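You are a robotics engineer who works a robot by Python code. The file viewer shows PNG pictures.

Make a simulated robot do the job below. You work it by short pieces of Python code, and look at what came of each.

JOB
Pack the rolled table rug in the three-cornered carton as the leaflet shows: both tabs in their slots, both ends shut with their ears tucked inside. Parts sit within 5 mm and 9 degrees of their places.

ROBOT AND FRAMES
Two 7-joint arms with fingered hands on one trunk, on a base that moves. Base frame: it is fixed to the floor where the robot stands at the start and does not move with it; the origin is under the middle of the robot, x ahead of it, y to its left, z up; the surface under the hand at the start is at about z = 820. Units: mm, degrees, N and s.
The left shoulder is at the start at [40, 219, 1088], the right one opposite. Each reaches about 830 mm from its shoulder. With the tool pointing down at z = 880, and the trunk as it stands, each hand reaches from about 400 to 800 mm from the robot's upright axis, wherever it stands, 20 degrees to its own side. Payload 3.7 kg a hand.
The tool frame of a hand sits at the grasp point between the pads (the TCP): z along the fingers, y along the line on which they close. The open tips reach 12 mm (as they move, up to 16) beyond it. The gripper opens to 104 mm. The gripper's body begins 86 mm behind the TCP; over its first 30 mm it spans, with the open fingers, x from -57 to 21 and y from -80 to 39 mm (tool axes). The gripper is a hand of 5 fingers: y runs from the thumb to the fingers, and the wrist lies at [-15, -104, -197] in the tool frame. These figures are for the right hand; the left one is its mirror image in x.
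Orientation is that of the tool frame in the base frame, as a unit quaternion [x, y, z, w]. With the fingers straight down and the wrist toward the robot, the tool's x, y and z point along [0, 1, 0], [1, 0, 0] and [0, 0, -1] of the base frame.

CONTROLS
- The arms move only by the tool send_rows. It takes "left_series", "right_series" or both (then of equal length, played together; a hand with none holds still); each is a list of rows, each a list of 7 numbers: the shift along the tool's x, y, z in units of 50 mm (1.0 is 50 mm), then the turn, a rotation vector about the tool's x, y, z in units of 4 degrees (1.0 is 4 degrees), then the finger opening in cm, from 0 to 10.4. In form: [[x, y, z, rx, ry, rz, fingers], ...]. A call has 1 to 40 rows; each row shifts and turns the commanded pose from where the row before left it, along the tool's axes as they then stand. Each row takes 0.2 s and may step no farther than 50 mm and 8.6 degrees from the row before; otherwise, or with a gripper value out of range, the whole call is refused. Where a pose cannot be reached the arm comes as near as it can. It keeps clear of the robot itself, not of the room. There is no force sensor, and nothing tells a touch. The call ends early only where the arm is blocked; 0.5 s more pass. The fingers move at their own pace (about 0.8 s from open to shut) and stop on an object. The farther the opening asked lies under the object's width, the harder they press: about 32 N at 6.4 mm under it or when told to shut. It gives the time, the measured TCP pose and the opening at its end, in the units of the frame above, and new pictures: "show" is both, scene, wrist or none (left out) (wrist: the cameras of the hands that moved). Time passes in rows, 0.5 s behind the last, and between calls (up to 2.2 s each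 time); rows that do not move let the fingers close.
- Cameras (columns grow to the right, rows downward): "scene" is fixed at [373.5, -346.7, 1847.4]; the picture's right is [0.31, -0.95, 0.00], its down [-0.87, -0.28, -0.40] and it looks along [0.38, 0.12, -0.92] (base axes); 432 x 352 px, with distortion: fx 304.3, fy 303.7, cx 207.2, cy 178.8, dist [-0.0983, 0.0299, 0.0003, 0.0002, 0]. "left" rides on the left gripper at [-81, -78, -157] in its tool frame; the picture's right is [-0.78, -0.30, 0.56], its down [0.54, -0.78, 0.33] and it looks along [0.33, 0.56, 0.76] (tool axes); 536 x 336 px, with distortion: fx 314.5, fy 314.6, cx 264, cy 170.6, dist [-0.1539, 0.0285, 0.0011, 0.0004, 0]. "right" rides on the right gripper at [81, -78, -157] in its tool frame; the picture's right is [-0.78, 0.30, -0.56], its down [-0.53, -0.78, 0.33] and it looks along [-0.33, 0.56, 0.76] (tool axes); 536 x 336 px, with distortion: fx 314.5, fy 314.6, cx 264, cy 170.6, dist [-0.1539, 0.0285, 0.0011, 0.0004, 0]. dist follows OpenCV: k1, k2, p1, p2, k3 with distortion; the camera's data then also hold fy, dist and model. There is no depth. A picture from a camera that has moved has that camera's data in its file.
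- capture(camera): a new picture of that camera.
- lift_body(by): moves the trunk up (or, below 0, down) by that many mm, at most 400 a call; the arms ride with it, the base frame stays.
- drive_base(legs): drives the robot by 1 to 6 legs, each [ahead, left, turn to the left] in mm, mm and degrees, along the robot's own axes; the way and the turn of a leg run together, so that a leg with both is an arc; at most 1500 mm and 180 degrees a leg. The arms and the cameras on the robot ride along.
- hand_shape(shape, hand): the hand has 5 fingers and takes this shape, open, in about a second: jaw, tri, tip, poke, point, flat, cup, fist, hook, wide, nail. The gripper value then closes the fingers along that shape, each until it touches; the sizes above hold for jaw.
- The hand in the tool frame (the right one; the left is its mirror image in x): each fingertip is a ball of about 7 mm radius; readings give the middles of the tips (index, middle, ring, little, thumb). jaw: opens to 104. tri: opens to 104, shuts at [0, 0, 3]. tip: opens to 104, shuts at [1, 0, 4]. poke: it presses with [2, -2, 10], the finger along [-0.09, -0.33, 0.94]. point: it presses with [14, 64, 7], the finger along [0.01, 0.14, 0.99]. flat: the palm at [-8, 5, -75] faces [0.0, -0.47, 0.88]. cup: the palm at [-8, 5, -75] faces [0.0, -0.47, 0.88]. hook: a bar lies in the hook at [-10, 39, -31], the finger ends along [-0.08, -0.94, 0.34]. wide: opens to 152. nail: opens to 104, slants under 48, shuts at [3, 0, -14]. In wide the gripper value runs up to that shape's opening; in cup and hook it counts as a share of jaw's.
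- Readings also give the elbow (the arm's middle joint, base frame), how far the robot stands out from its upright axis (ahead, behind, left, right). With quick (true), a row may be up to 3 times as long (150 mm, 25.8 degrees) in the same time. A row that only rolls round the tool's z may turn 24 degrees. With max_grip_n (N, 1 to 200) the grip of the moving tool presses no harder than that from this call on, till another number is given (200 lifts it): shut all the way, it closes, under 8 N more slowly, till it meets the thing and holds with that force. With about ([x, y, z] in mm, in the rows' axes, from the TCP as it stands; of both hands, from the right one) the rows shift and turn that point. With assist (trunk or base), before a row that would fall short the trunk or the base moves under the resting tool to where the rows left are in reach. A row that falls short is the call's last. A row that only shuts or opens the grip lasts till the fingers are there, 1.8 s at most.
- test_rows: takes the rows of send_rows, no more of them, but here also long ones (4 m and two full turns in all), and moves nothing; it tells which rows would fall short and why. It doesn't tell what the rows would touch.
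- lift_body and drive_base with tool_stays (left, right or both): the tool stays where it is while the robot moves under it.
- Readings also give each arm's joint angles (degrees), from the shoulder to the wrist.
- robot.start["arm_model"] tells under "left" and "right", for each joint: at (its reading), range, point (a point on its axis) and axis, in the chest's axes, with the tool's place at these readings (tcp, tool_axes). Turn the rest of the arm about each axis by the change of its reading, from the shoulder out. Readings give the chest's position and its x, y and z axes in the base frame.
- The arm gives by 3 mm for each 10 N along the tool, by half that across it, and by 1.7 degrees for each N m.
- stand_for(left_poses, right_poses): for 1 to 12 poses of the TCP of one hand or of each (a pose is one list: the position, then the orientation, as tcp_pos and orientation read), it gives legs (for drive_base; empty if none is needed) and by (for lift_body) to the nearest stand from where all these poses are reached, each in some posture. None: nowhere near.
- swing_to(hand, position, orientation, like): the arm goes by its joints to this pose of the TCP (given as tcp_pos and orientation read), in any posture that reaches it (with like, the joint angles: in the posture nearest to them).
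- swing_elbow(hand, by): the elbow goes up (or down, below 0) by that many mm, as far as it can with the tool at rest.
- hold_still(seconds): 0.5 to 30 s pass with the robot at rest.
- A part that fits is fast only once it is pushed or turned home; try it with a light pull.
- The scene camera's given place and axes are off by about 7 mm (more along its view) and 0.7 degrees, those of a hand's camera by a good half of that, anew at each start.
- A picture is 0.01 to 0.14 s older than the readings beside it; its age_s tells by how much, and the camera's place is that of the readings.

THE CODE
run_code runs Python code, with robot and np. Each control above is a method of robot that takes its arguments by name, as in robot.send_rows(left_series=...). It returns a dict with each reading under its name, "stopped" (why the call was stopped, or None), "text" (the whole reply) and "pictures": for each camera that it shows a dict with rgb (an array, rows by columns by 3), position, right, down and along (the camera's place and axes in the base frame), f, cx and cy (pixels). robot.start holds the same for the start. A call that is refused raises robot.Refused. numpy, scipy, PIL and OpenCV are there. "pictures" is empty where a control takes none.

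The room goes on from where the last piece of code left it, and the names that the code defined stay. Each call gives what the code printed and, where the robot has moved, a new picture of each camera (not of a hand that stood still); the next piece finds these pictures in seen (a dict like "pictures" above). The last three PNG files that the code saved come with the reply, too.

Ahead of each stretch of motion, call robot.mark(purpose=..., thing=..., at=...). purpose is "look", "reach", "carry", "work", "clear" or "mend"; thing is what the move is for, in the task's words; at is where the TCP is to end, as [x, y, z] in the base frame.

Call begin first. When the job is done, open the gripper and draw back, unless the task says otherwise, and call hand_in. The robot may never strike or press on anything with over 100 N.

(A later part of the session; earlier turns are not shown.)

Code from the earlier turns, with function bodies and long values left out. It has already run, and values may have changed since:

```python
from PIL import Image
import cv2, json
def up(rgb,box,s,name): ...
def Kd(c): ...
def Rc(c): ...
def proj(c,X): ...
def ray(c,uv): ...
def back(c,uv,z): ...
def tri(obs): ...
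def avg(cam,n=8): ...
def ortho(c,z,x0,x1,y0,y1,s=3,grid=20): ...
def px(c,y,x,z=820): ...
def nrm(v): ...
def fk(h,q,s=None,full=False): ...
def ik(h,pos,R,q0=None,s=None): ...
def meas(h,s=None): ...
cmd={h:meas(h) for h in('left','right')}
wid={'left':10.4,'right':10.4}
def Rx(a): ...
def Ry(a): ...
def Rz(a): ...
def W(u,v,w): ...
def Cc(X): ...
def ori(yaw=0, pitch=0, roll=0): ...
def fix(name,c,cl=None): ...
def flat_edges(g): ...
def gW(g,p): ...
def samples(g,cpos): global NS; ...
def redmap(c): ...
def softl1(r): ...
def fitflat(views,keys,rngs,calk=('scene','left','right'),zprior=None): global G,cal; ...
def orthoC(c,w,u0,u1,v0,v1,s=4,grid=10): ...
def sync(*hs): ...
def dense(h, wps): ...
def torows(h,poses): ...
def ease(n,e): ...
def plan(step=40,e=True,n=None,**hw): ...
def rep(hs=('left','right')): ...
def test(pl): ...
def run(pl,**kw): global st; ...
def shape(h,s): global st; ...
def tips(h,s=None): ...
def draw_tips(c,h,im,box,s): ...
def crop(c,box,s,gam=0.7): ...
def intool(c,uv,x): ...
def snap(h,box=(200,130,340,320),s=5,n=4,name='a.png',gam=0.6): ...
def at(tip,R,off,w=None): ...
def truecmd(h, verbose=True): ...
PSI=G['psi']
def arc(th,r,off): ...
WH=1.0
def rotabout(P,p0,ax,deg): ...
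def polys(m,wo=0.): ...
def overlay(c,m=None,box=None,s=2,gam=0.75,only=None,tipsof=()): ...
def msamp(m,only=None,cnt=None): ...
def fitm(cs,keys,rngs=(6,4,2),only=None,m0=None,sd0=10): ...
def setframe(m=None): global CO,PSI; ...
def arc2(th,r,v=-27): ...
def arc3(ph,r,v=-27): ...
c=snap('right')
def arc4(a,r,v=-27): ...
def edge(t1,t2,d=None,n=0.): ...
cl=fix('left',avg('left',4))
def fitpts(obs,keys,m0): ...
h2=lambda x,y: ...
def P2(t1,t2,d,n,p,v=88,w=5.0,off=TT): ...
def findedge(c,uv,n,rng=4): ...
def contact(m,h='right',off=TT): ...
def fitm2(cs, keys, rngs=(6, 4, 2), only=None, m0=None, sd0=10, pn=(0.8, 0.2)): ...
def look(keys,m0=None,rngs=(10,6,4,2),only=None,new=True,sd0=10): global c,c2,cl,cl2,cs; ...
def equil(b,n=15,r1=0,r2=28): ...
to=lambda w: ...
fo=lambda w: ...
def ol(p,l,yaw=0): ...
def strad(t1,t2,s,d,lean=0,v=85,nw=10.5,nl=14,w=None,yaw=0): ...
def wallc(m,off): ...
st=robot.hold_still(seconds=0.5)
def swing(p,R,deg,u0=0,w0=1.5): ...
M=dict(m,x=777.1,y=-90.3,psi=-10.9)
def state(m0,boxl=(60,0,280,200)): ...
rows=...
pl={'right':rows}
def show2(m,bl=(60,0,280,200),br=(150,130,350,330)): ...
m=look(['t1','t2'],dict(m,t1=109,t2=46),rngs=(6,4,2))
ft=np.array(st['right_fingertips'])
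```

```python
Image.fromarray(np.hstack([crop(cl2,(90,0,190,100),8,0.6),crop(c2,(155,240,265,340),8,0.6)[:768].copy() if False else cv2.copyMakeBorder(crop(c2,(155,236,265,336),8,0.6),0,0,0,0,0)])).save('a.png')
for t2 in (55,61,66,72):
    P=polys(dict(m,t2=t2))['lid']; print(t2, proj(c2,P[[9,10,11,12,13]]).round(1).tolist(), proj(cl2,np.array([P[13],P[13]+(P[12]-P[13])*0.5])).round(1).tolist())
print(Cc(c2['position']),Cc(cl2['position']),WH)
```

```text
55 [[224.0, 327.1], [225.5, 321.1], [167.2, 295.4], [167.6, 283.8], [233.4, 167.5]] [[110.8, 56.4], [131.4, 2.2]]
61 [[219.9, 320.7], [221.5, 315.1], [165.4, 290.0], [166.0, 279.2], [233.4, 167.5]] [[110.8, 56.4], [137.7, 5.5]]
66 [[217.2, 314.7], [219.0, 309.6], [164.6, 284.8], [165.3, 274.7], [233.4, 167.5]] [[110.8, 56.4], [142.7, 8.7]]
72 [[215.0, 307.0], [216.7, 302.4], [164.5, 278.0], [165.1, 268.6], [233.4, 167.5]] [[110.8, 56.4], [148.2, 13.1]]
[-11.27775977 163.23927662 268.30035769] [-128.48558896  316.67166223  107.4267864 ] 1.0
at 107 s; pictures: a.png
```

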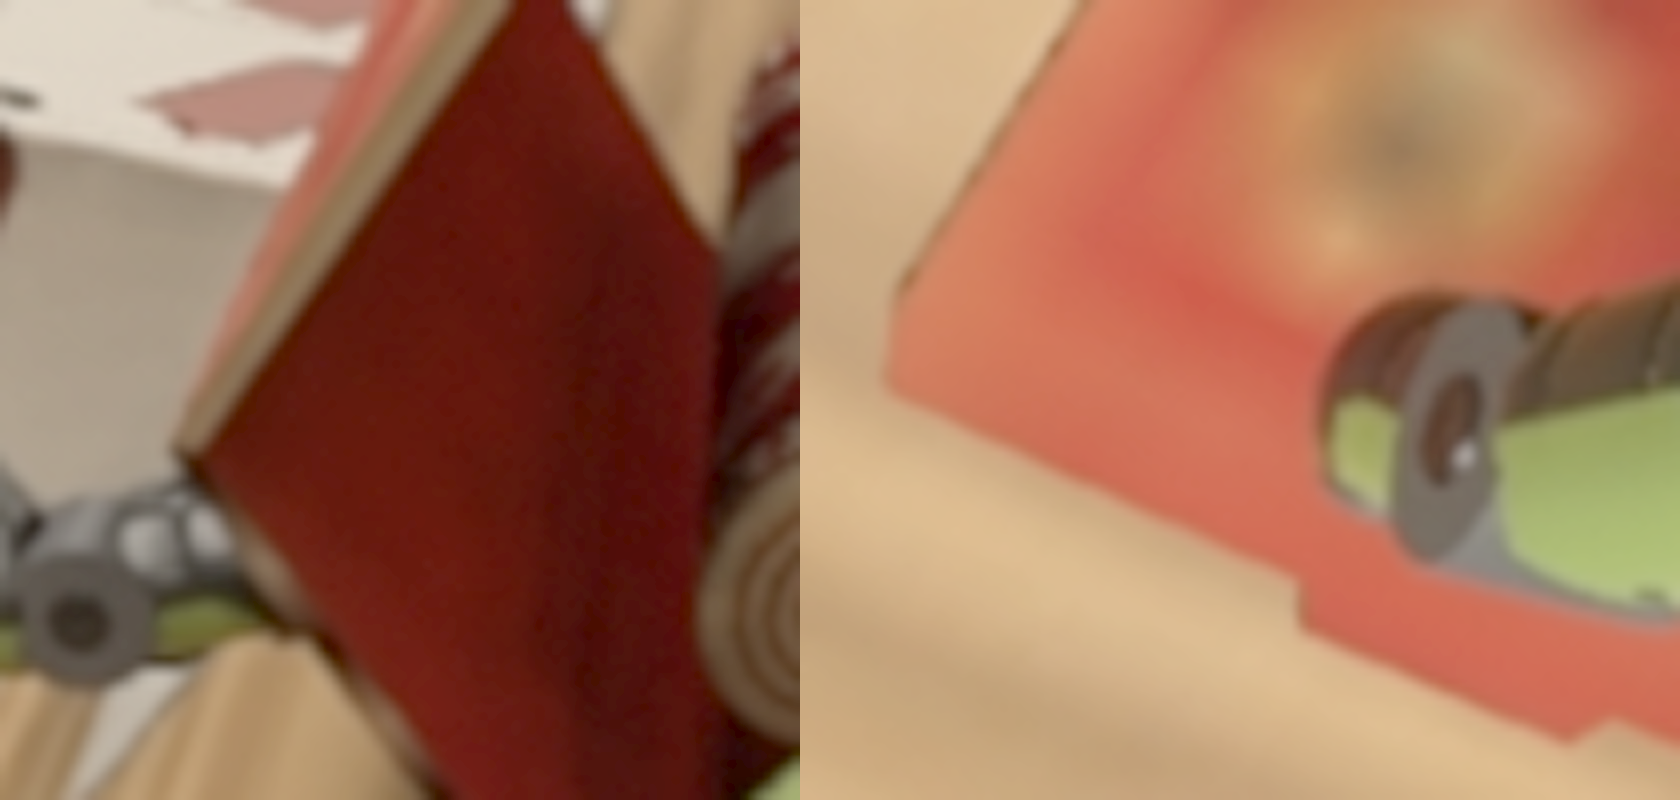

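```python
m=dict(m,t2=67); contact(m,off=ft[4])
seq=[(110,66,13),(111,80,13),(112,95,12.5),(113,107,12),(113,116,11.5)]
rows=[strad(a,b,69,57,0,nw=9,nl=n) for a,b,n in seq]
for (a,b,n),r in zip(seq,rows): print(a,b,Cc(r[0]).round(1), r[2], np.degrees(np.arcsin((Rz(M['psi']).T@r[1])[2,1])).round(1), edge(a,b,87.4).round(1))
pl=plan(n=10,right=rows); test(pl)
for a,b in[(114,122),(119,121.5),(120,120)]:
    r=strad(a,b,69,57,0,nw=9,nl=11);print(a,b,Cc(r[0]).round(1), r[2], np.degrees(np.arcsin((Rz(M['psi']).T@r[1])[2,1])).round(1), edge(a,b,87.4).round(1))
print([round(p[2],2) for p in pl['right']])
```

```text
d,n,v 53.9 32.2 86.7
110 66 [-48.5  84.7  86.7] 6.08 -22.3 [-116.4   87.4]
111 80 [-51.6  84.7  79.1] 5.89 -10.5 [-116.4   64.1]
112 95 [-52.8  84.7  70.5] 5.59 2.7 [-109.9   40.6]
113 107 [-52.2  84.7  63.7] 5.28 13.8 [-100.4   23.5]
113 116 [-50.   84.7  59.6] 5.01 21.7 [-90.7  13.7]
every row is in reach
right fingertips at the last pose, as now bent (base frame): [[785.0, 4.0, 890.0], [782.0, -13.0, 890.0], [713.0, -16.0, 928.0], [707.0, -26.0, 933.0], [708.0, 10.0, 861.0]]
114 122 [-49.2  84.7  56.1] 4.86 28.4 [-83.6   6.7]
119 121.5 [-54.   84.7  51.8] 4.87 33.0 [-84.5  -0.3]
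120 120 [-55.4  84.7  51.4] 4.9 32.6 [-86.5  -0.6]
[6.52, 6.32, 6.08, 5.97, 5.84, 5.68, 5.5, 5.3, 5.12, 5.01]
at 107 s; pictures: scene
```

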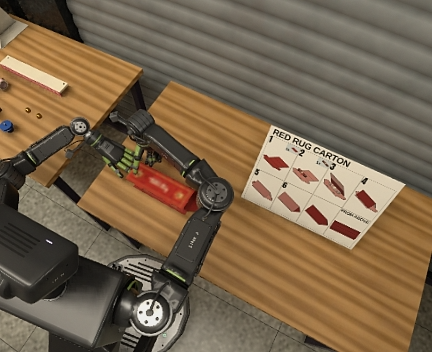

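```python
from scipy.optimize import brentq
def sw(t1,t2,w,s=69,nw=9,nl=12,v=85,lean=0):
    d=brentq(lambda d:strad(t1,t2,s,d,lean,v=v,nw=nw,nl=nl)[2]-w,25,95,xtol=0.05); r=strad(t1,t2,s,d,lean,v=v,nw=nw,nl=nl,w=w)
    print((t1,t2),'d',round(d,1),Cc(r[0]).round(1),'pitch',np.degrees(np.arcsin((Rz(M['psi']).T@r[1])[2,1])).round(1),'tab',edge(t1,t2,87.4).round(1)); return r
rows=[sw(a,b,w,s=s,nl=n) for a,b,n,w,s in [(110,66,13,5.9,69),(111,80,13,5.9,69),(112,95,12.5,5.3,70),(113,107,12.5,5.3,69),(113,116,12.5,5.3,68)]]
pl=plan(n=10,right=rows)
ws=[6.3,5.9,5.9,5.9,5.9,5.6,5.3,5.3,5.3,5.3]
print([round(p[2],2) for p in pl['right']])
pl['right']=[(p[0],p[1],w) for p,w in zip(pl['right'],[6.25,6.25,5.9,5.9,5.9,5.3,5.3,5.3,5.3,5.3])]
robot.mark(purpose='work',thing='lid with its two tabs',at=[float(x) for x in rows[-1][0]])
r=run(pl)
m=look(['t1','t2'],dict(m,t1=112,t2=115),rngs=(8,6,4,2)); show2(m,(100,0,320,200),(150,110,350,310))
ft=np.array(st['right_fingertips']); print(ft); wallc(m,ft[0]);wallc(m,ft[1]);contact(m,off=ft[4])
```

```text
(110, 66) d 55.1 [-47.5  84.7  86.6] pitch -22.8 tab [-116.4   87.4]
(111, 80) d 57.1 [-51.7  84.7  79. ] pitch -10.5 tab [-116.4   64.1]
(112, 95) d 54.2 [-51.7  84.7  71.6] pitch 2.5 tab [-109.9   40.6]
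(113, 107) d 57.0 [-52.3  84.7  63.9] pitch 13.4 tab [-100.4   23.5]
(113, 116) d 59.7 [-51.1  84.7  58.4] pitch 21.2 tab [-90.7  13.7]
[6.48, 6.21, 5.9, 5.9, 5.8, 5.48, 5.3, 5.3, 5.3, 5.3]
t 109.3 stopped None
right C [-50.7  87.2  59.6] err [0.4 2.5 1.2] rot [ 0.2 -0.2 -0.5] w 42.7 q [  97.    4. -110.  117. -140.  105.  -54.]
[74, 39] med px 0.26 {'t1': (117.0, 0.2), 't2': (109.8, 0.4)}
[[  8.8  27.7   4.1]
 [ -8.6  27.7   4. ]
 [-25.5  -5.2 -60.4]
 [-36.   -6.8 -66. ]
 [ -0.4 -27.8   3.7]]
s,nw 68.6 8.5
s,nw 68.7 8.3
d,n,v 47.8 5.4 87.7
at 109 s; pictures: scene, right, a.png, b.png, c.png
```

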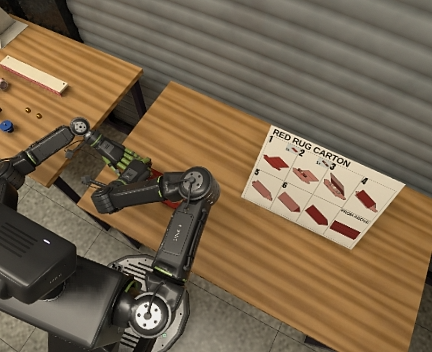

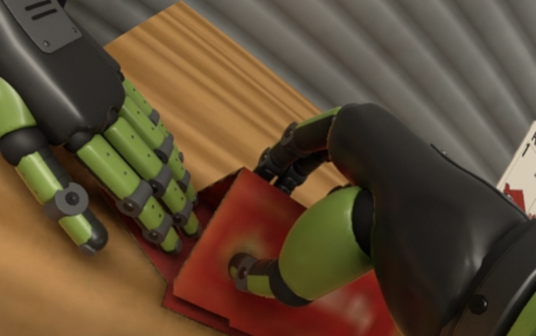

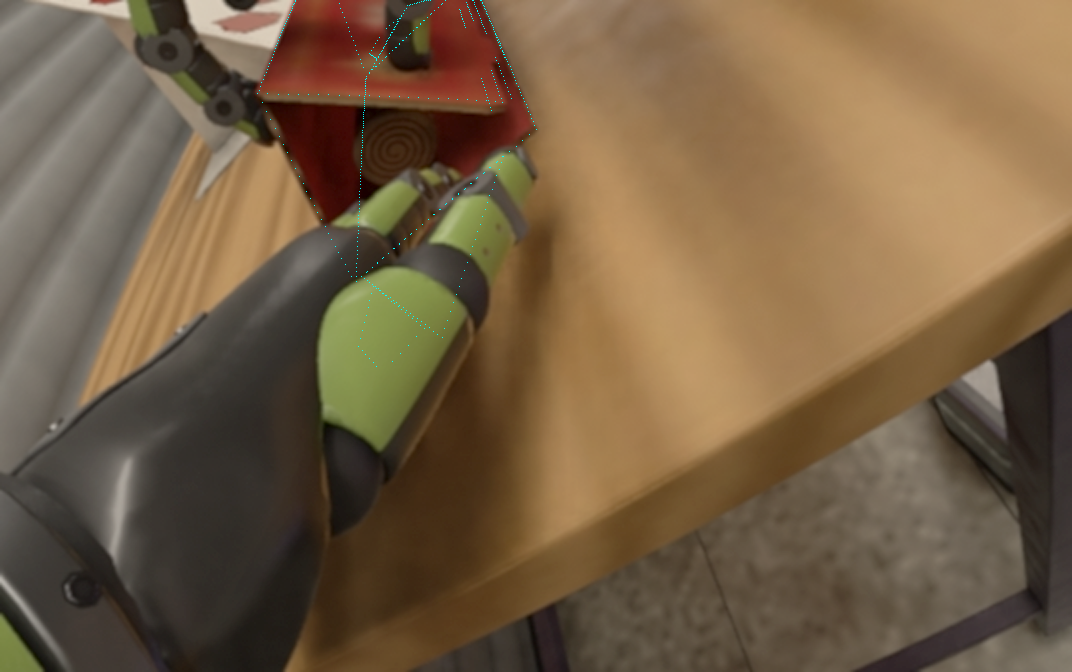

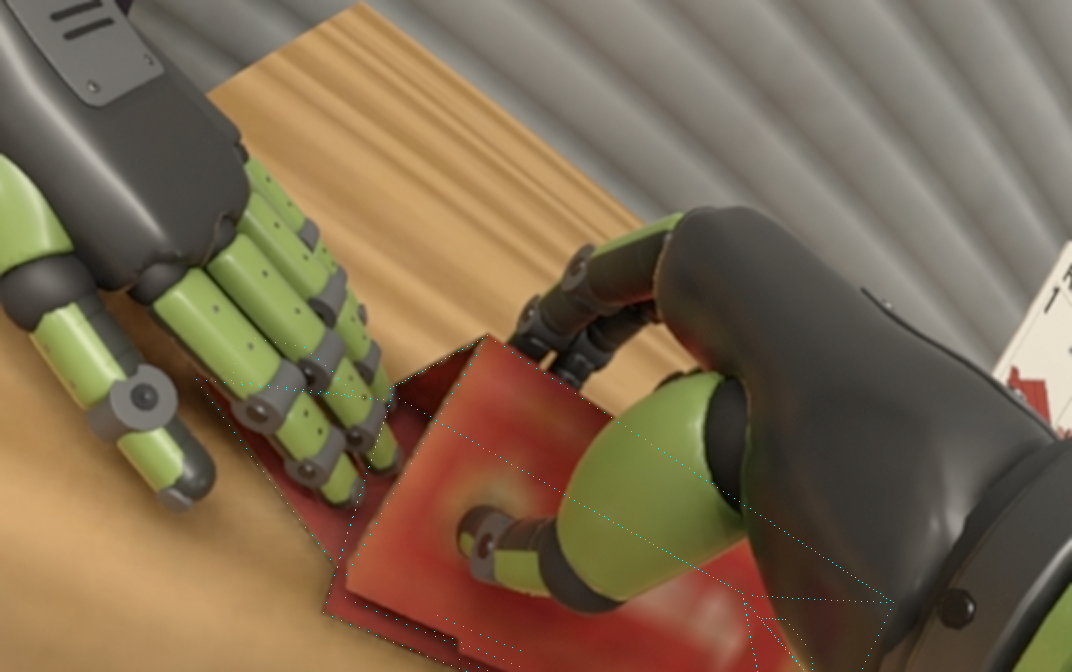

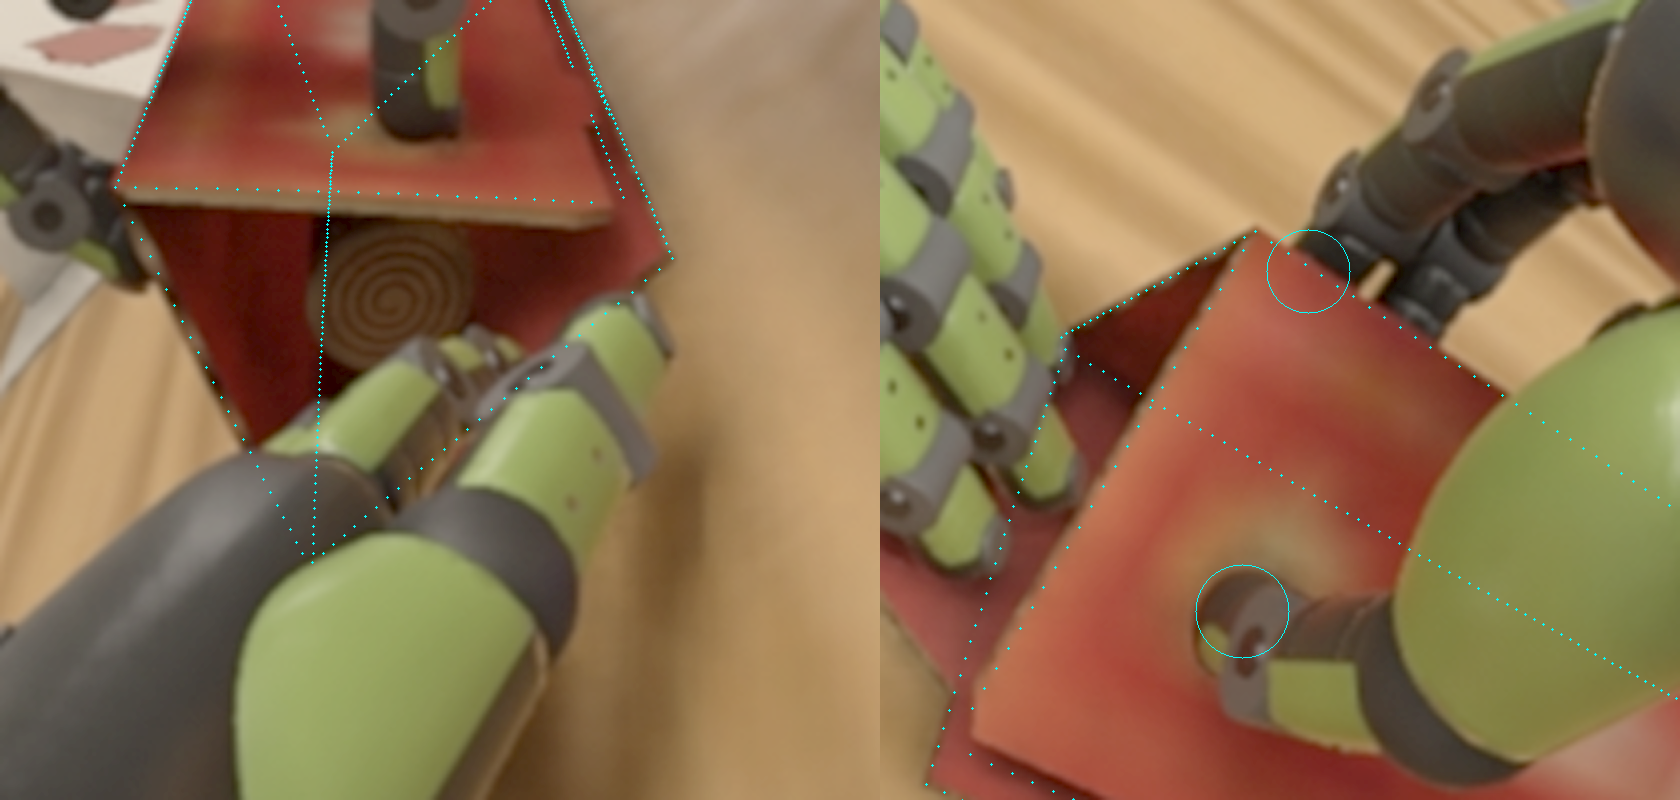

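```python
def sw2(t1,t2,s,nw=8.4,nl=6.4,ft=None,w=None):
    ft=np.array(st['right_fingertips']) if ft is None else ft
    F=(ft[0]+ft[1])/2; T=ft[4]; sep=np.linalg.norm((F-T)[1:]); a=np.radians(t1)
    Fp=np.array([s*np.cos(a)+nw*np.sin(a),WH+s*np.sin(a)-nw*np.cos(a)])
    d=brentq(lambda d:np.linalg.norm(Fp-edge(t1,t2,d,nl))-sep,20,95); Tp=edge(t1,t2,d,nl); D=Fp-Tp; dt=F-T
    p=np.degrees(np.arctan2(D[1],D[0])+np.arctan2(dt[2],dt[1])); mid=(Fp+Tp)/2
    off=(F+T)/2; off[0]=0.3
    r=at((mid[0],85,mid[1]),ol(p,0,0),off,w or wid['right'])
    print((t1,t2),'d',round(d,1),Cc(r[0]).round(1),'pitch',round(p,1),'tab',edge(t1,t2,87.4).round(1)); return r
m=dict(m,t2=111)
for a in [(117,111,68.6),(116,116,68.6),(115,120,68.6),(114.5,122,68.6),(119,121.5,68.6),(116,116,72),(115,120,72),(114.5,122,72),(119,121.5,72)]: sw2(*a)
print(st['text'])
```

```text
(117, 111) d 47.7 [-50.9  84.7  59.6] pitch 21.4 tab [-97.3  12.2]
(116, 116) d 49.3 [-49.3  84.7  58.2] pitch 25.3 tab [-91.3   9. ]
(115, 120) d 50.6 [-47.7  84.7  57.1] pitch 28.3 tab [-86.3   6.9]
(114.5, 122) d 51.3 [-46.8  84.7  56.6] pitch 29.9 tab [-83.7   5.9]
(119, 121.5) d 51.1 [-51.2  84.7  53. ] pitch 33.9 tab [-84.5  -0.3]
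(116, 116) d 49.2 [-50.2  84.7  59.6] pitch 28.8 tab [-91.3   9. ]
(115, 120) d 50.3 [-48.5  84.7  58.7] pitch 31.7 tab [-86.3   6.9]
(114.5, 122) d 50.9 [-47.6  84.7  58.2] pitch 33.2 tab [-83.7   5.9]
(119, 121.5) d 50.7 [-52.1  84.7  54.5] pitch 37.2 tab [-84.5  -0.3]
t: 109.3
left_tcp_pos: [769.6, 125.0, 787.4]
left_orientation: [0.991, -0.095, 0.0, 0.097]
left_width: 96.3
left_shape: flat
left_fingertips: [[-11.8, 95.9, -25.2], [11.2, 105.8, -19.7], [33.0, 96.9, -24.7], [54.8, 75.6, -35.7], [-40.6, 56.4, -47.1]]
left_joint angles: [54.4, 42.0, -58.4, 81.4, 109.3, -75.0, -74.8]
left_elbow: [549.2, 400.2, 962.7]
right_tcp_pos: [743.8, 4.9, 878.1]
right_orientation: [0.76, 0.622, 0.119, 0.143]
right_width: 42.7
right_shape: tri
right_fingertips: [[8.8, 27.7, 4.1], [-8.6, 27.7, 4.0], [-25.5, -5.2, -60.4], [-36.0, -6.8, -66.0], [-0.4, -27.8, 3.7]]
right_joint angles: [96.7, 4.0, -109.9, 116.8, -140.4, 104.6, -54.1]
right_elbow: [655.8, -243.3, 1127.6]
right joints allow a turn about the tool's z of: [260.0, -100.0]
trunk travel left (down, up): [-332.0, 140.0]
robot x, y, heading: [299.9, -16.8, -0.3]
stands out: [558.0, 383.0, 497.0, 294.0]
chest position: [301.4, -15.7, 1095.6]
chest axes: [[1.0, -0.0063, -0.0003], [0.0063, 1.0, -0.0013], [0.0003, 0.0013, 1.0]]
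at 109 s; pictures: none, as the robot has not moved
```

```python
def shiftC(r,d): return (r[0]+Rz(PSI)@np.array(d,float),r[1],r[2])
print(PSI)
rows=[shiftC(sw2(*a),(-0.4,0,-1.0)) for a in [(116.3,114.5,68.6),(115.5,118,68.6),(114.7,121.5,68.6)]]
r=run({'right':rows})
m=look(['t1','t2'],dict(m,t1=115,t2=121),rngs=(6,4,2)); show2(m,(100,0,320,200),(150,136,350,336))
ft=np.array(st['right_fingertips']); print(ft); wallc(m,ft[0]);wallc(m,ft[1]);contact(m,off=ft[4]); print(edge(m['t1'],m['t2'],87.4))
```

```text
-10.9
(116.3, 114.5) d 48.8 [-49.8  84.7  58.6] pitch 24.1 tab [-93.1   9.9]
(115.5, 118) d 49.9 [-48.5  84.7  57.7] pitch 26.8 tab [-88.8   7.9]
(114.7, 121.5) d 51.1 [-47.1  84.7  56.7] pitch 29.6 tab [-84.3   6. ]
t 110.4 stopped None
right C [-48.4  85.1  59. ] err [-0.8  0.4  3.3] rot [ 0.3  0.2 -0. ] w 52.3 q [ 100.   -0. -117.  117. -144.  107.  -47.]
[70, 40] med px 0.32 {'t1': (119.2, 0.2), 't2': (116.4, 0.4)}
[[  9.5  32.8   4.7]
 [ -8.4  32.6   3.3]
 [-26.   -7.  -54.6]
 [-35.8  -8.5 -62.3]
 [  0.2 -34.7   3.3]]
s,nw 69.8 18.7
s,nw 71.1 18.5
d,n,v 50.2 8.7 86.1
[-91.08209848   3.43900208]
at 110 s; pictures: scene, right, a.png, b.png, c.png
```

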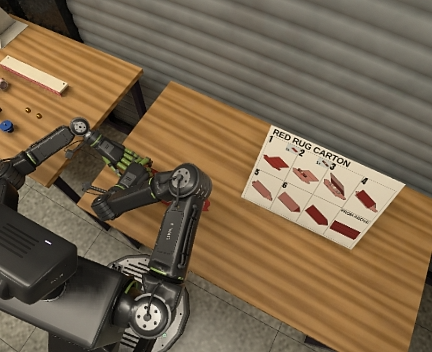

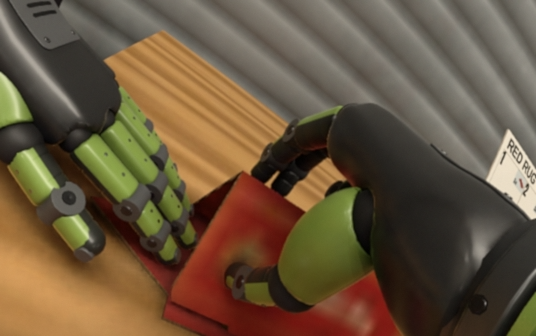

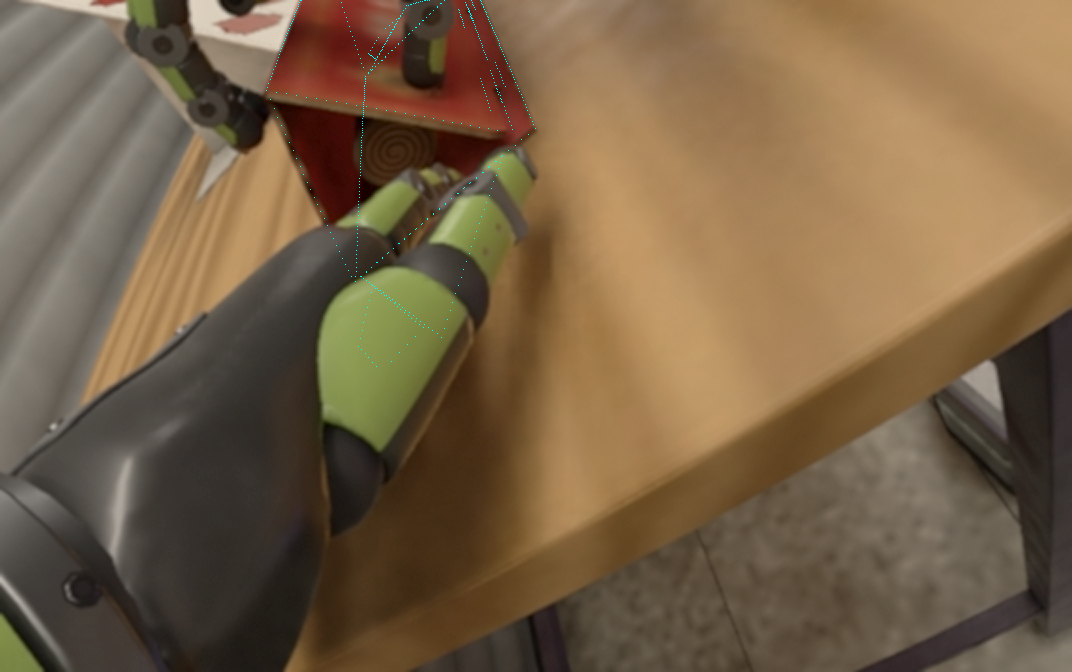

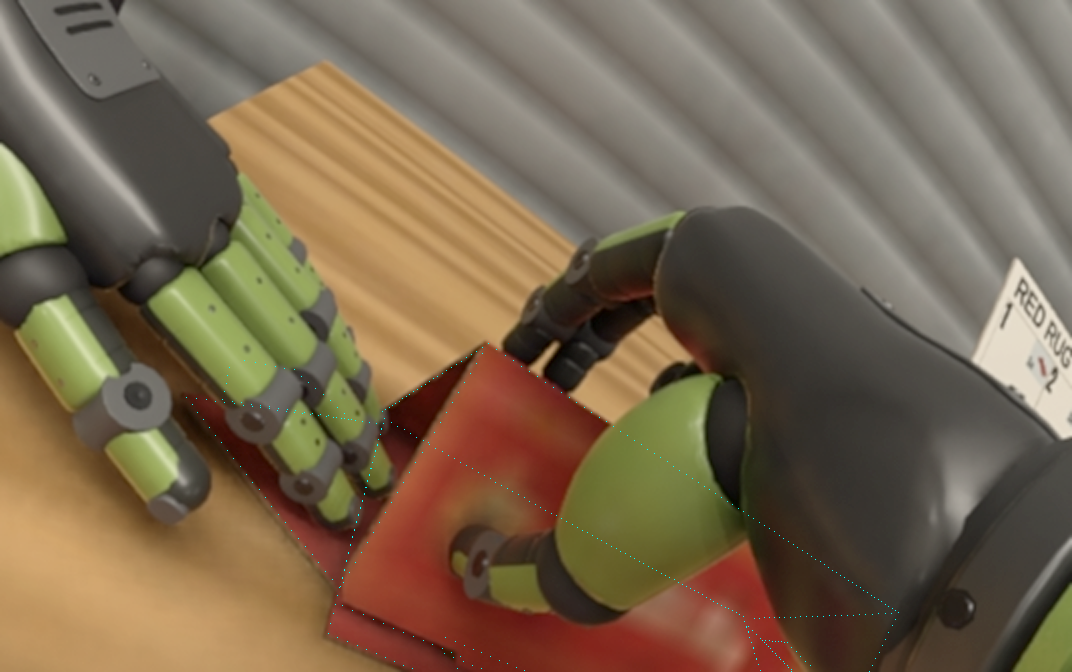

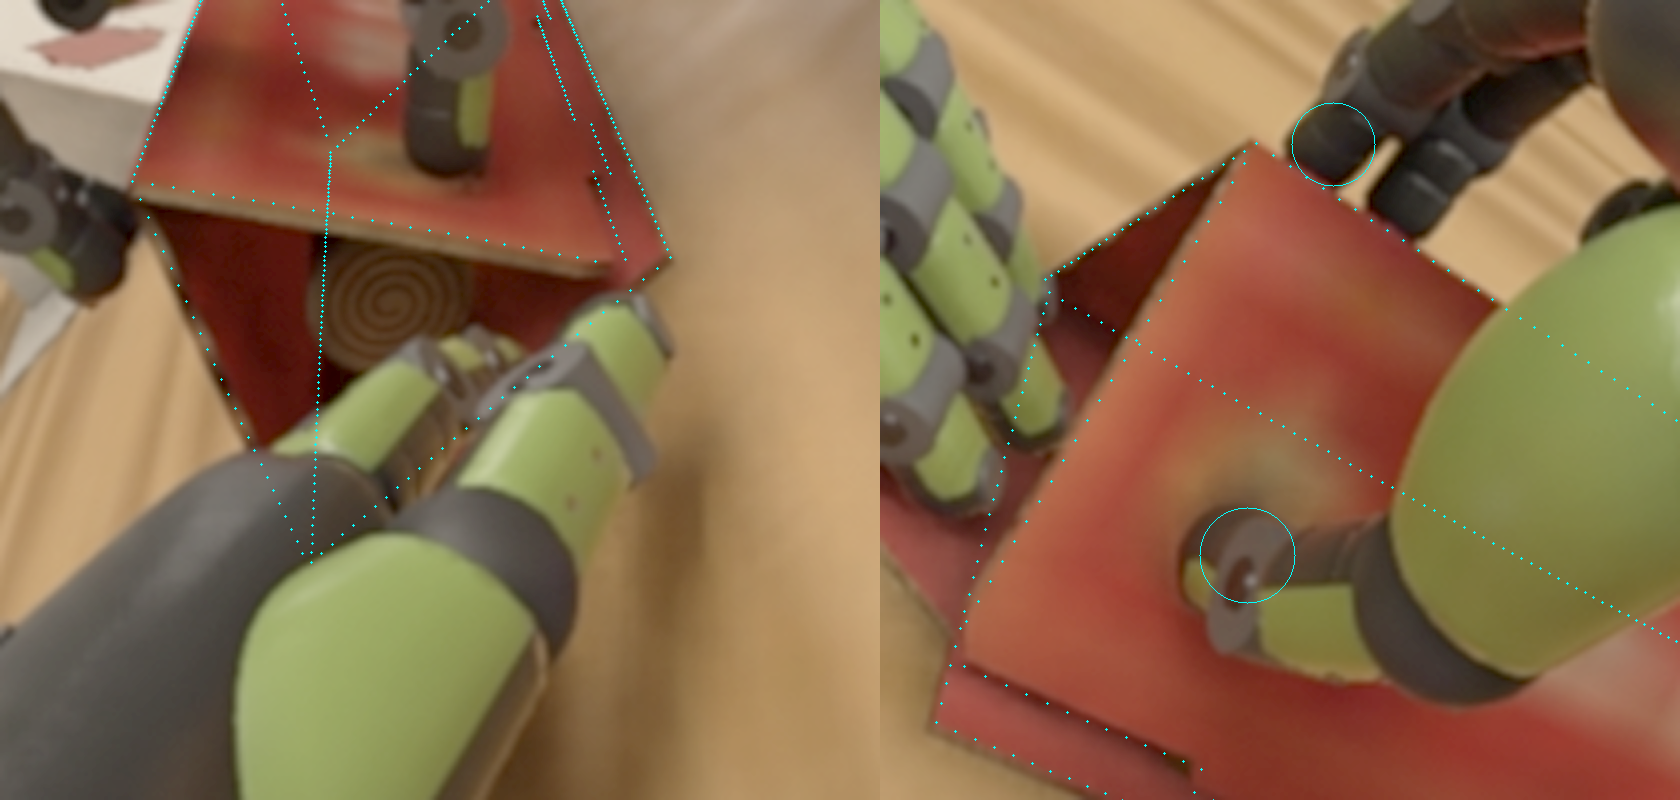

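```python
def rel(h,d,dp=0,w=None,about=None):
    p,R=cmd[h]; R2=R
    if dp: R2=Rz(PSI)@Ry(-dp)@Rz(PSI).T@R
    p2=p+Rz(PSI)@np.array(d,float)
    if about is not None: p2=p2+R@about-R2@about
    return (p2,R2,wid[h] if w is None else w)
r=run({'right':[rel('right',(3,0,0.3)),rel('right',(6,0,0.3))]})
m=look(['t1','t2'],dict(m,t1=118,t2=120),rngs=(6,4,2)); show2(m,(100,0,320,200),(150,136,350,336))
ft=np.array(st['right_fingertips']); print(ft); wallc(m,ft[0]);wallc(m,ft[1]);contact(m,off=ft[4]); print(edge(m['t1'],m['t2'],87.4))
```

```text
t 111.3 stopped None
right C [-41.8  86.4  57.8] err [-0.3  1.7  1.8] rot [0.2 0.4 0.1] w 54.1 q [ 100.    0. -117.  117. -144.  106.  -48.]
[84, 37] med px 0.29 {'t1': (115.2, 0.2), 't2': (122.2, 0.6)}
[[  9.5  32.8   4.7]
 [ -8.4  32.6   3.3]
 [-26.   -7.  -54.6]
 [-35.8  -8.5 -62.3]
 [  0.2 -34.7   3.3]]
s,nw 66.9 19.2
s,nw 68.3 18.9
d,n,v 52.5 7.2 87.3
[-83.52223875   4.75377958]
at 111 s; pictures: scene, right, a.png, b.png, c.png
```

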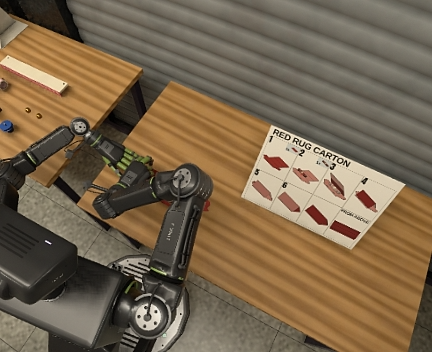

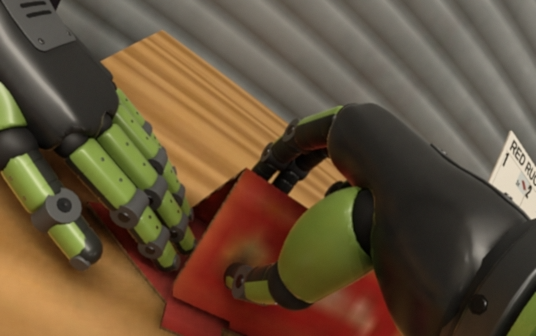

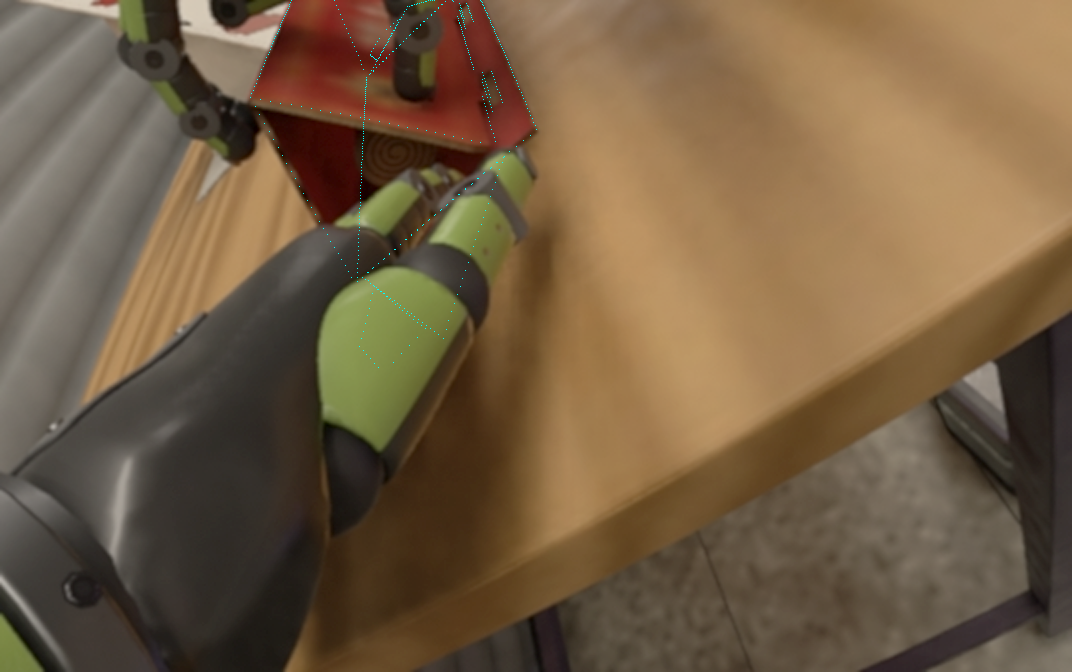

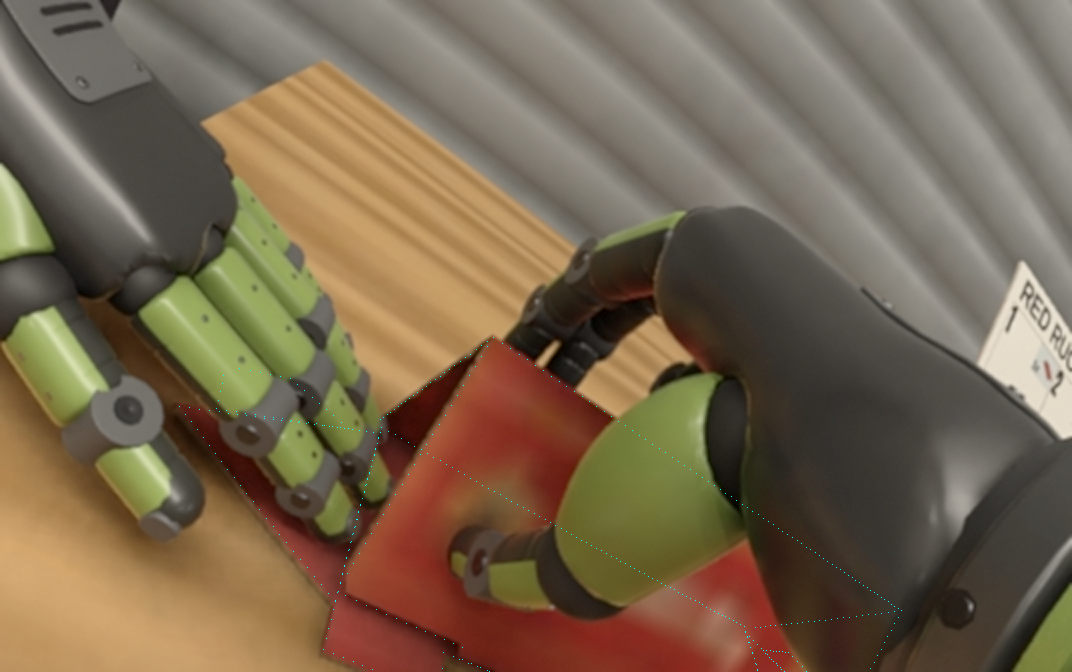

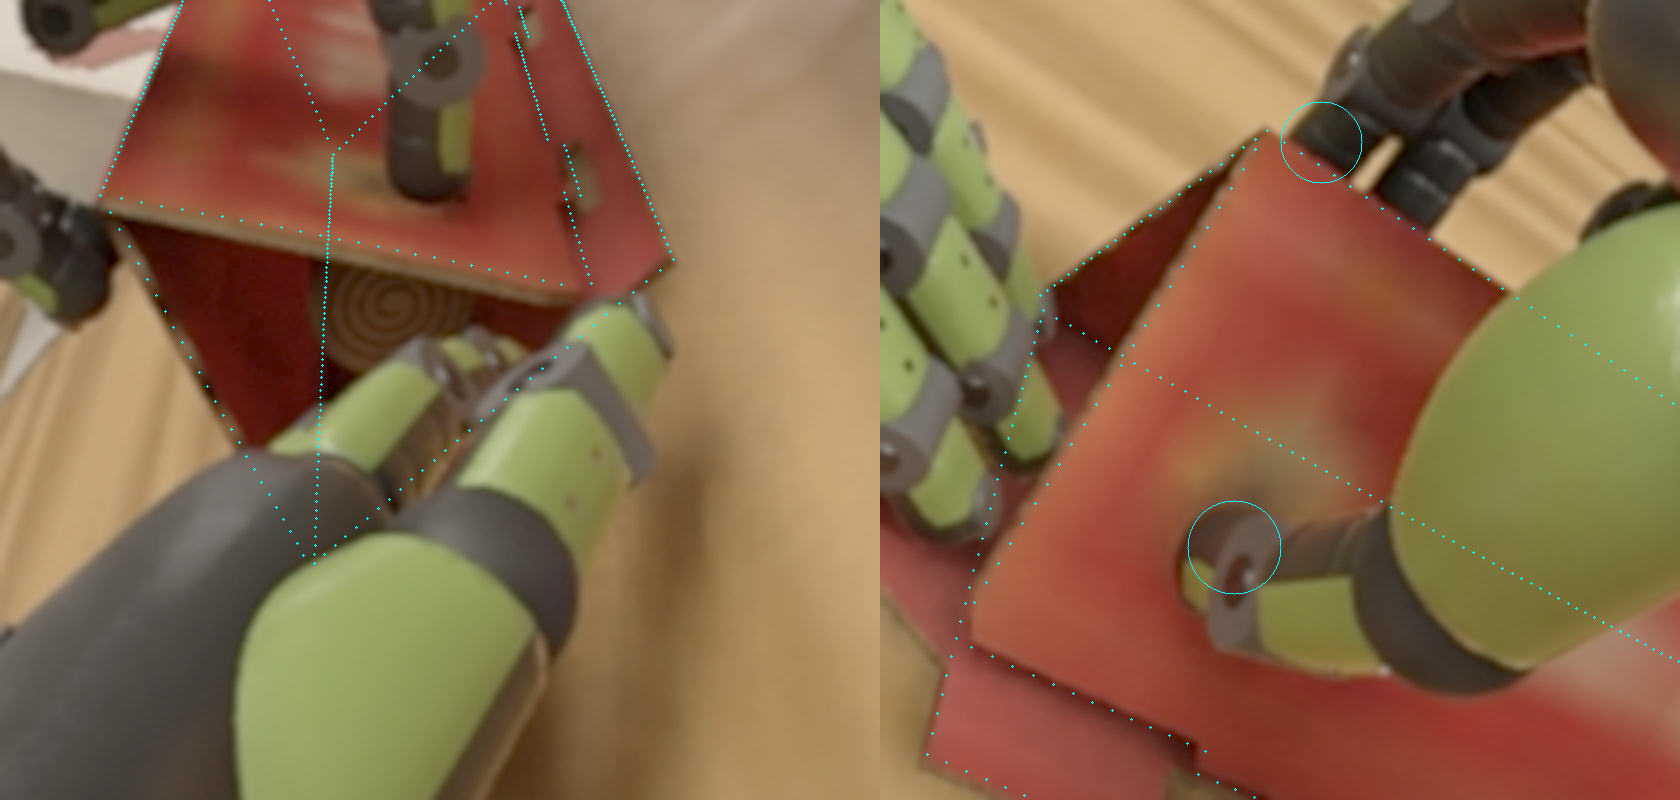

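```python
robot.mark(purpose='work',thing='two tabs into their slots',at=[float(x) for x in rel('right',(-4.5,0,-6))[0]])
r=run({'right':[rel('right',(-2.3,0,-2.8)),rel('right',(-4.5,0,-6))]})
m=look(['t1','t2'],dict(m,t1=119,t2=121),rngs=(6,4,2)); show2(m,(100,0,320,200),(150,136,350,336))
ft=np.array(st['right_fingertips']); print(ft); wallc(m,ft[0]);wallc(m,ft[1]);contact(m,off=ft[4]); print(edge(m['t1'],m['t2'],87.4))
Image.fromarray(np.hstack([crop(cl,(200,0,280,90),9,0.6),crop(c,(150,246,260,336),9,0.6)])).save('a.png')
```

```text
t 112.3 stopped None
right C [-46.7  85.4  51.5] err [-0.7  0.7  1.5] rot [0.2 0.4 0.1] w 52.5 q [  99.   -1. -118.  117. -144.  107.  -47.]
[73, 40] med px 0.28 {'t1': (113.9, 0.2), 't2': (123.2, 0.5)}
[[  9.5  32.8   4.7]
 [ -8.4  32.6   3.3]
 [-26.   -7.  -54.6]
 [-35.8  -8.5 -62.3]
 [  1.  -34.4   3.3]]
s,nw 63.6 10.7
s,nw 64.9 10.3
d,n,v 61.8 8.5 87.2
[-82.09742176   5.72178919]
at 112 s; pictures: scene, right, b.png, c.png, a.png
```

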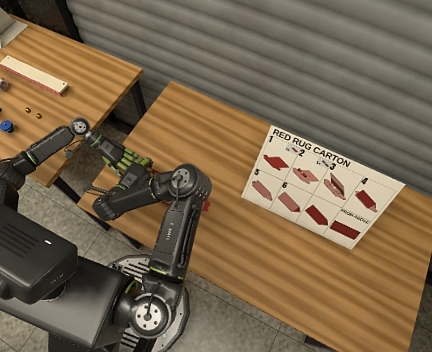

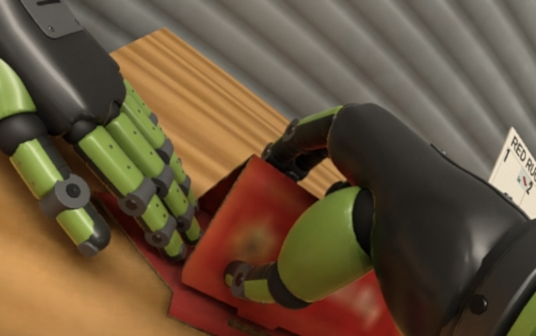

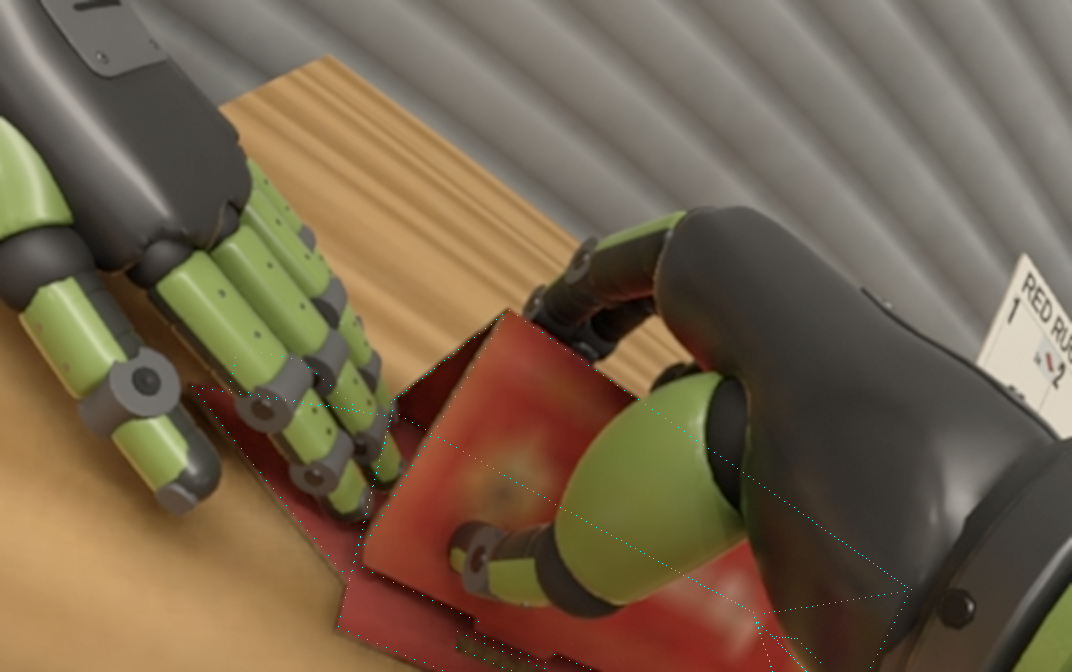

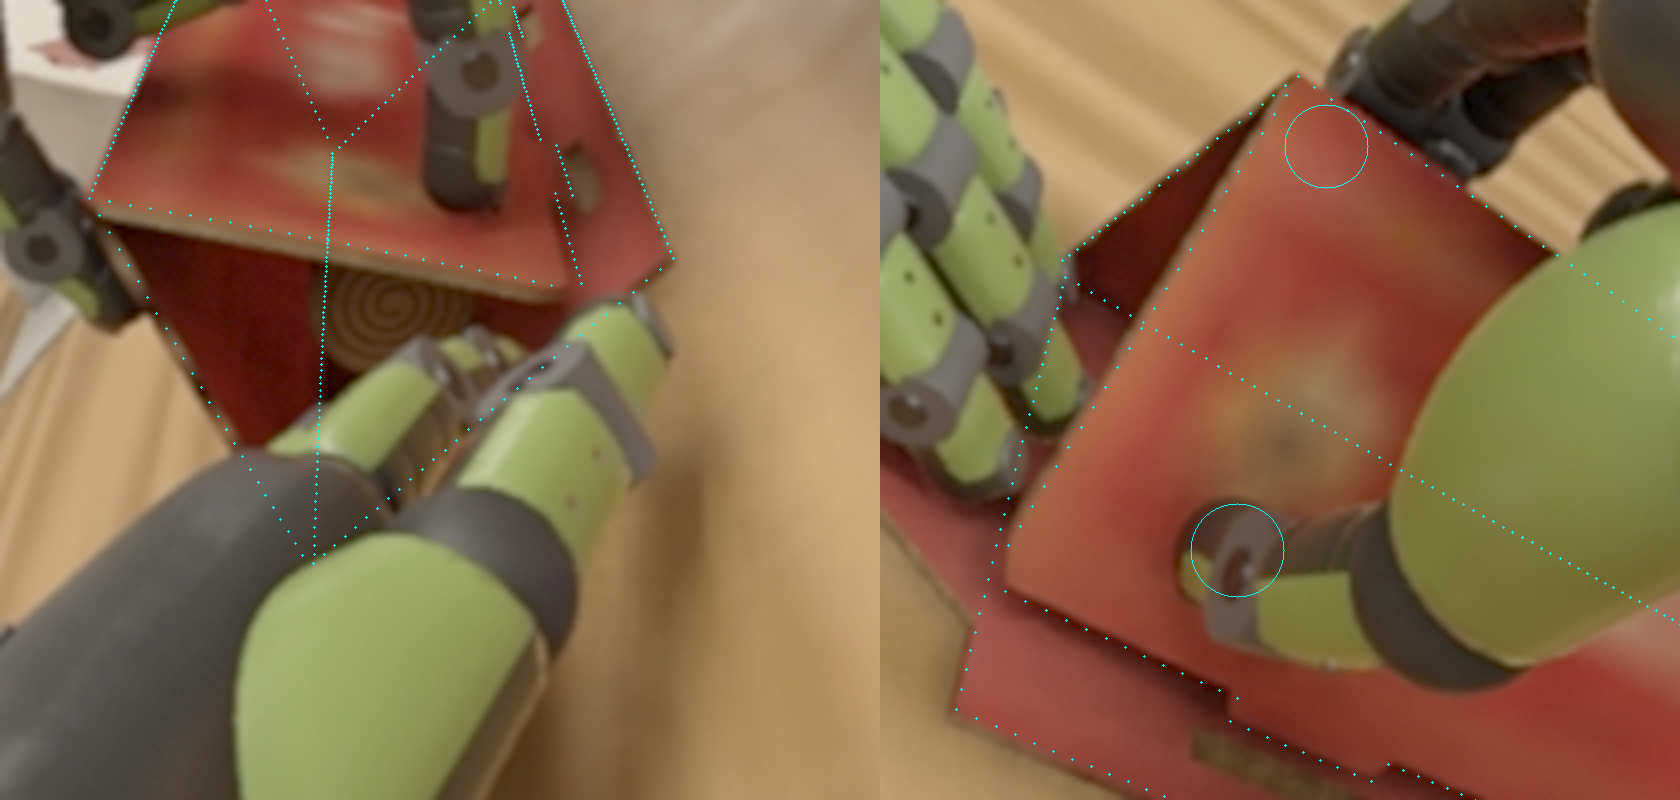

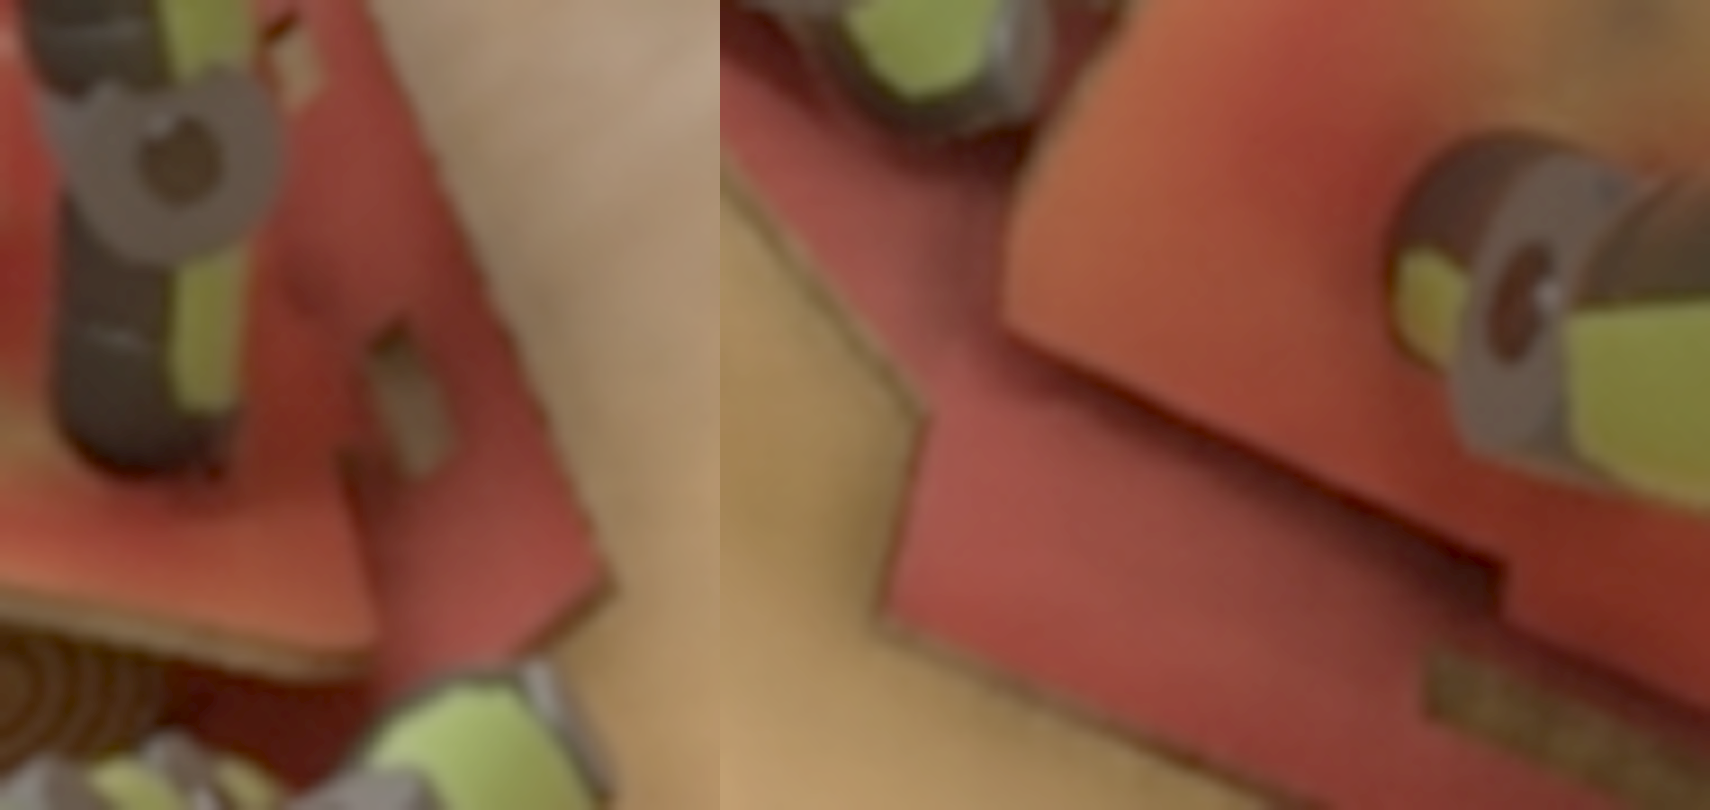

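```python
m=dict(m,t2=124.3); contact(m,off=ft[4])
print(edge(m['t1'],m['t2'],87.4), Cc(meas('right')[0]), Cc(cmd['right'][0]))
for a in [(113.9,124.3),(115.6,122.5),(117.5,121.8),(119.5,121.5),(121,121)]: sw2(*a,64.2,nw=10,nl=9.6)
print(np.degrees(np.arcsin((Rz(M['psi']).T@meas('right')[1])[2,1])))
```

```text
d,n,v 61.7 9.7 87.2
[-80.69799296   4.83688932] [-46.69332133  85.41143801  51.5       ] [-46.02687512  84.7         49.99148324]
(113.9, 124.3) d 62.3 [-47.3  84.7  51.1] pitch 29.5 tab [-80.7   4.9]
(115.6, 122.5) d 61.5 [-49.2  84.7  50.7] pitch 29.3 tab [-83.1   3.9]
(117.5, 121.8) d 61.2 [-51.   84.7  49.4] pitch 30.5 tab [-84.1   1.7]
(119.5, 121.5) d 61.0 [-52.7  84.7  47.8] pitch 32.2 tab [-84.5  -1. ]
(121, 121) d 60.8 [-54.1  84.7  46.7] pitch 33.1 tab [-85.1  -2.9]
29.196148138364478
at 112 s; pictures: none, as the robot has not moved
```

```python
r=run({'right':[rel('right',(-2.2,0,-0.3),0),rel('right',(-4.2,0,-1.7),1),rel('right',(-6,0,-3.5),2.7)]})
m=look(['t1','t2'],dict(m,t1=119,t2=121),rngs=(6,4,2)); show2(m,(100,0,320,200),(150,136,350,336))
ft=np.array(st['right_fingertips']); print(ft); wallc(m,ft[0]);wallc(m,ft[1]);contact(m,off=ft[4]); print(edge(m['t1'],m['t2'],87.4))
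Image.fromarray(np.hstack([crop(cl,(200,0,280,90),9,0.6),crop(c,(170,246,280,336),9,0.6)])).save('a.png')
```

```text
t 114.1 stopped None
right C [-51.7  85.6  47.1] err [0.3 0.9 0.6] rot [-0.1  0.4 -0.1] w 53.6 q [  96.   -2. -118.  116. -148.  111.  -47.]
[58, 35] med px 0.34 {'t1': (117.4, 0.2), 't2': (121.0, 0.4)}
[[  8.2  34.3   4.2]
 [ -9.1  33.7   4.1]
 [-26.   -7.  -54.6]
 [-35.8  -8.5 -62.3]
 [ -0.5 -35.1   3.2]]
s,nw 63.3 9.6
s,nw 63.4 8.9
d,n,v 64.9 8.0 85.8
[-85.16336214   2.51271183]
at 114 s; pictures: scene, right, b.png, c.png, a.png
```

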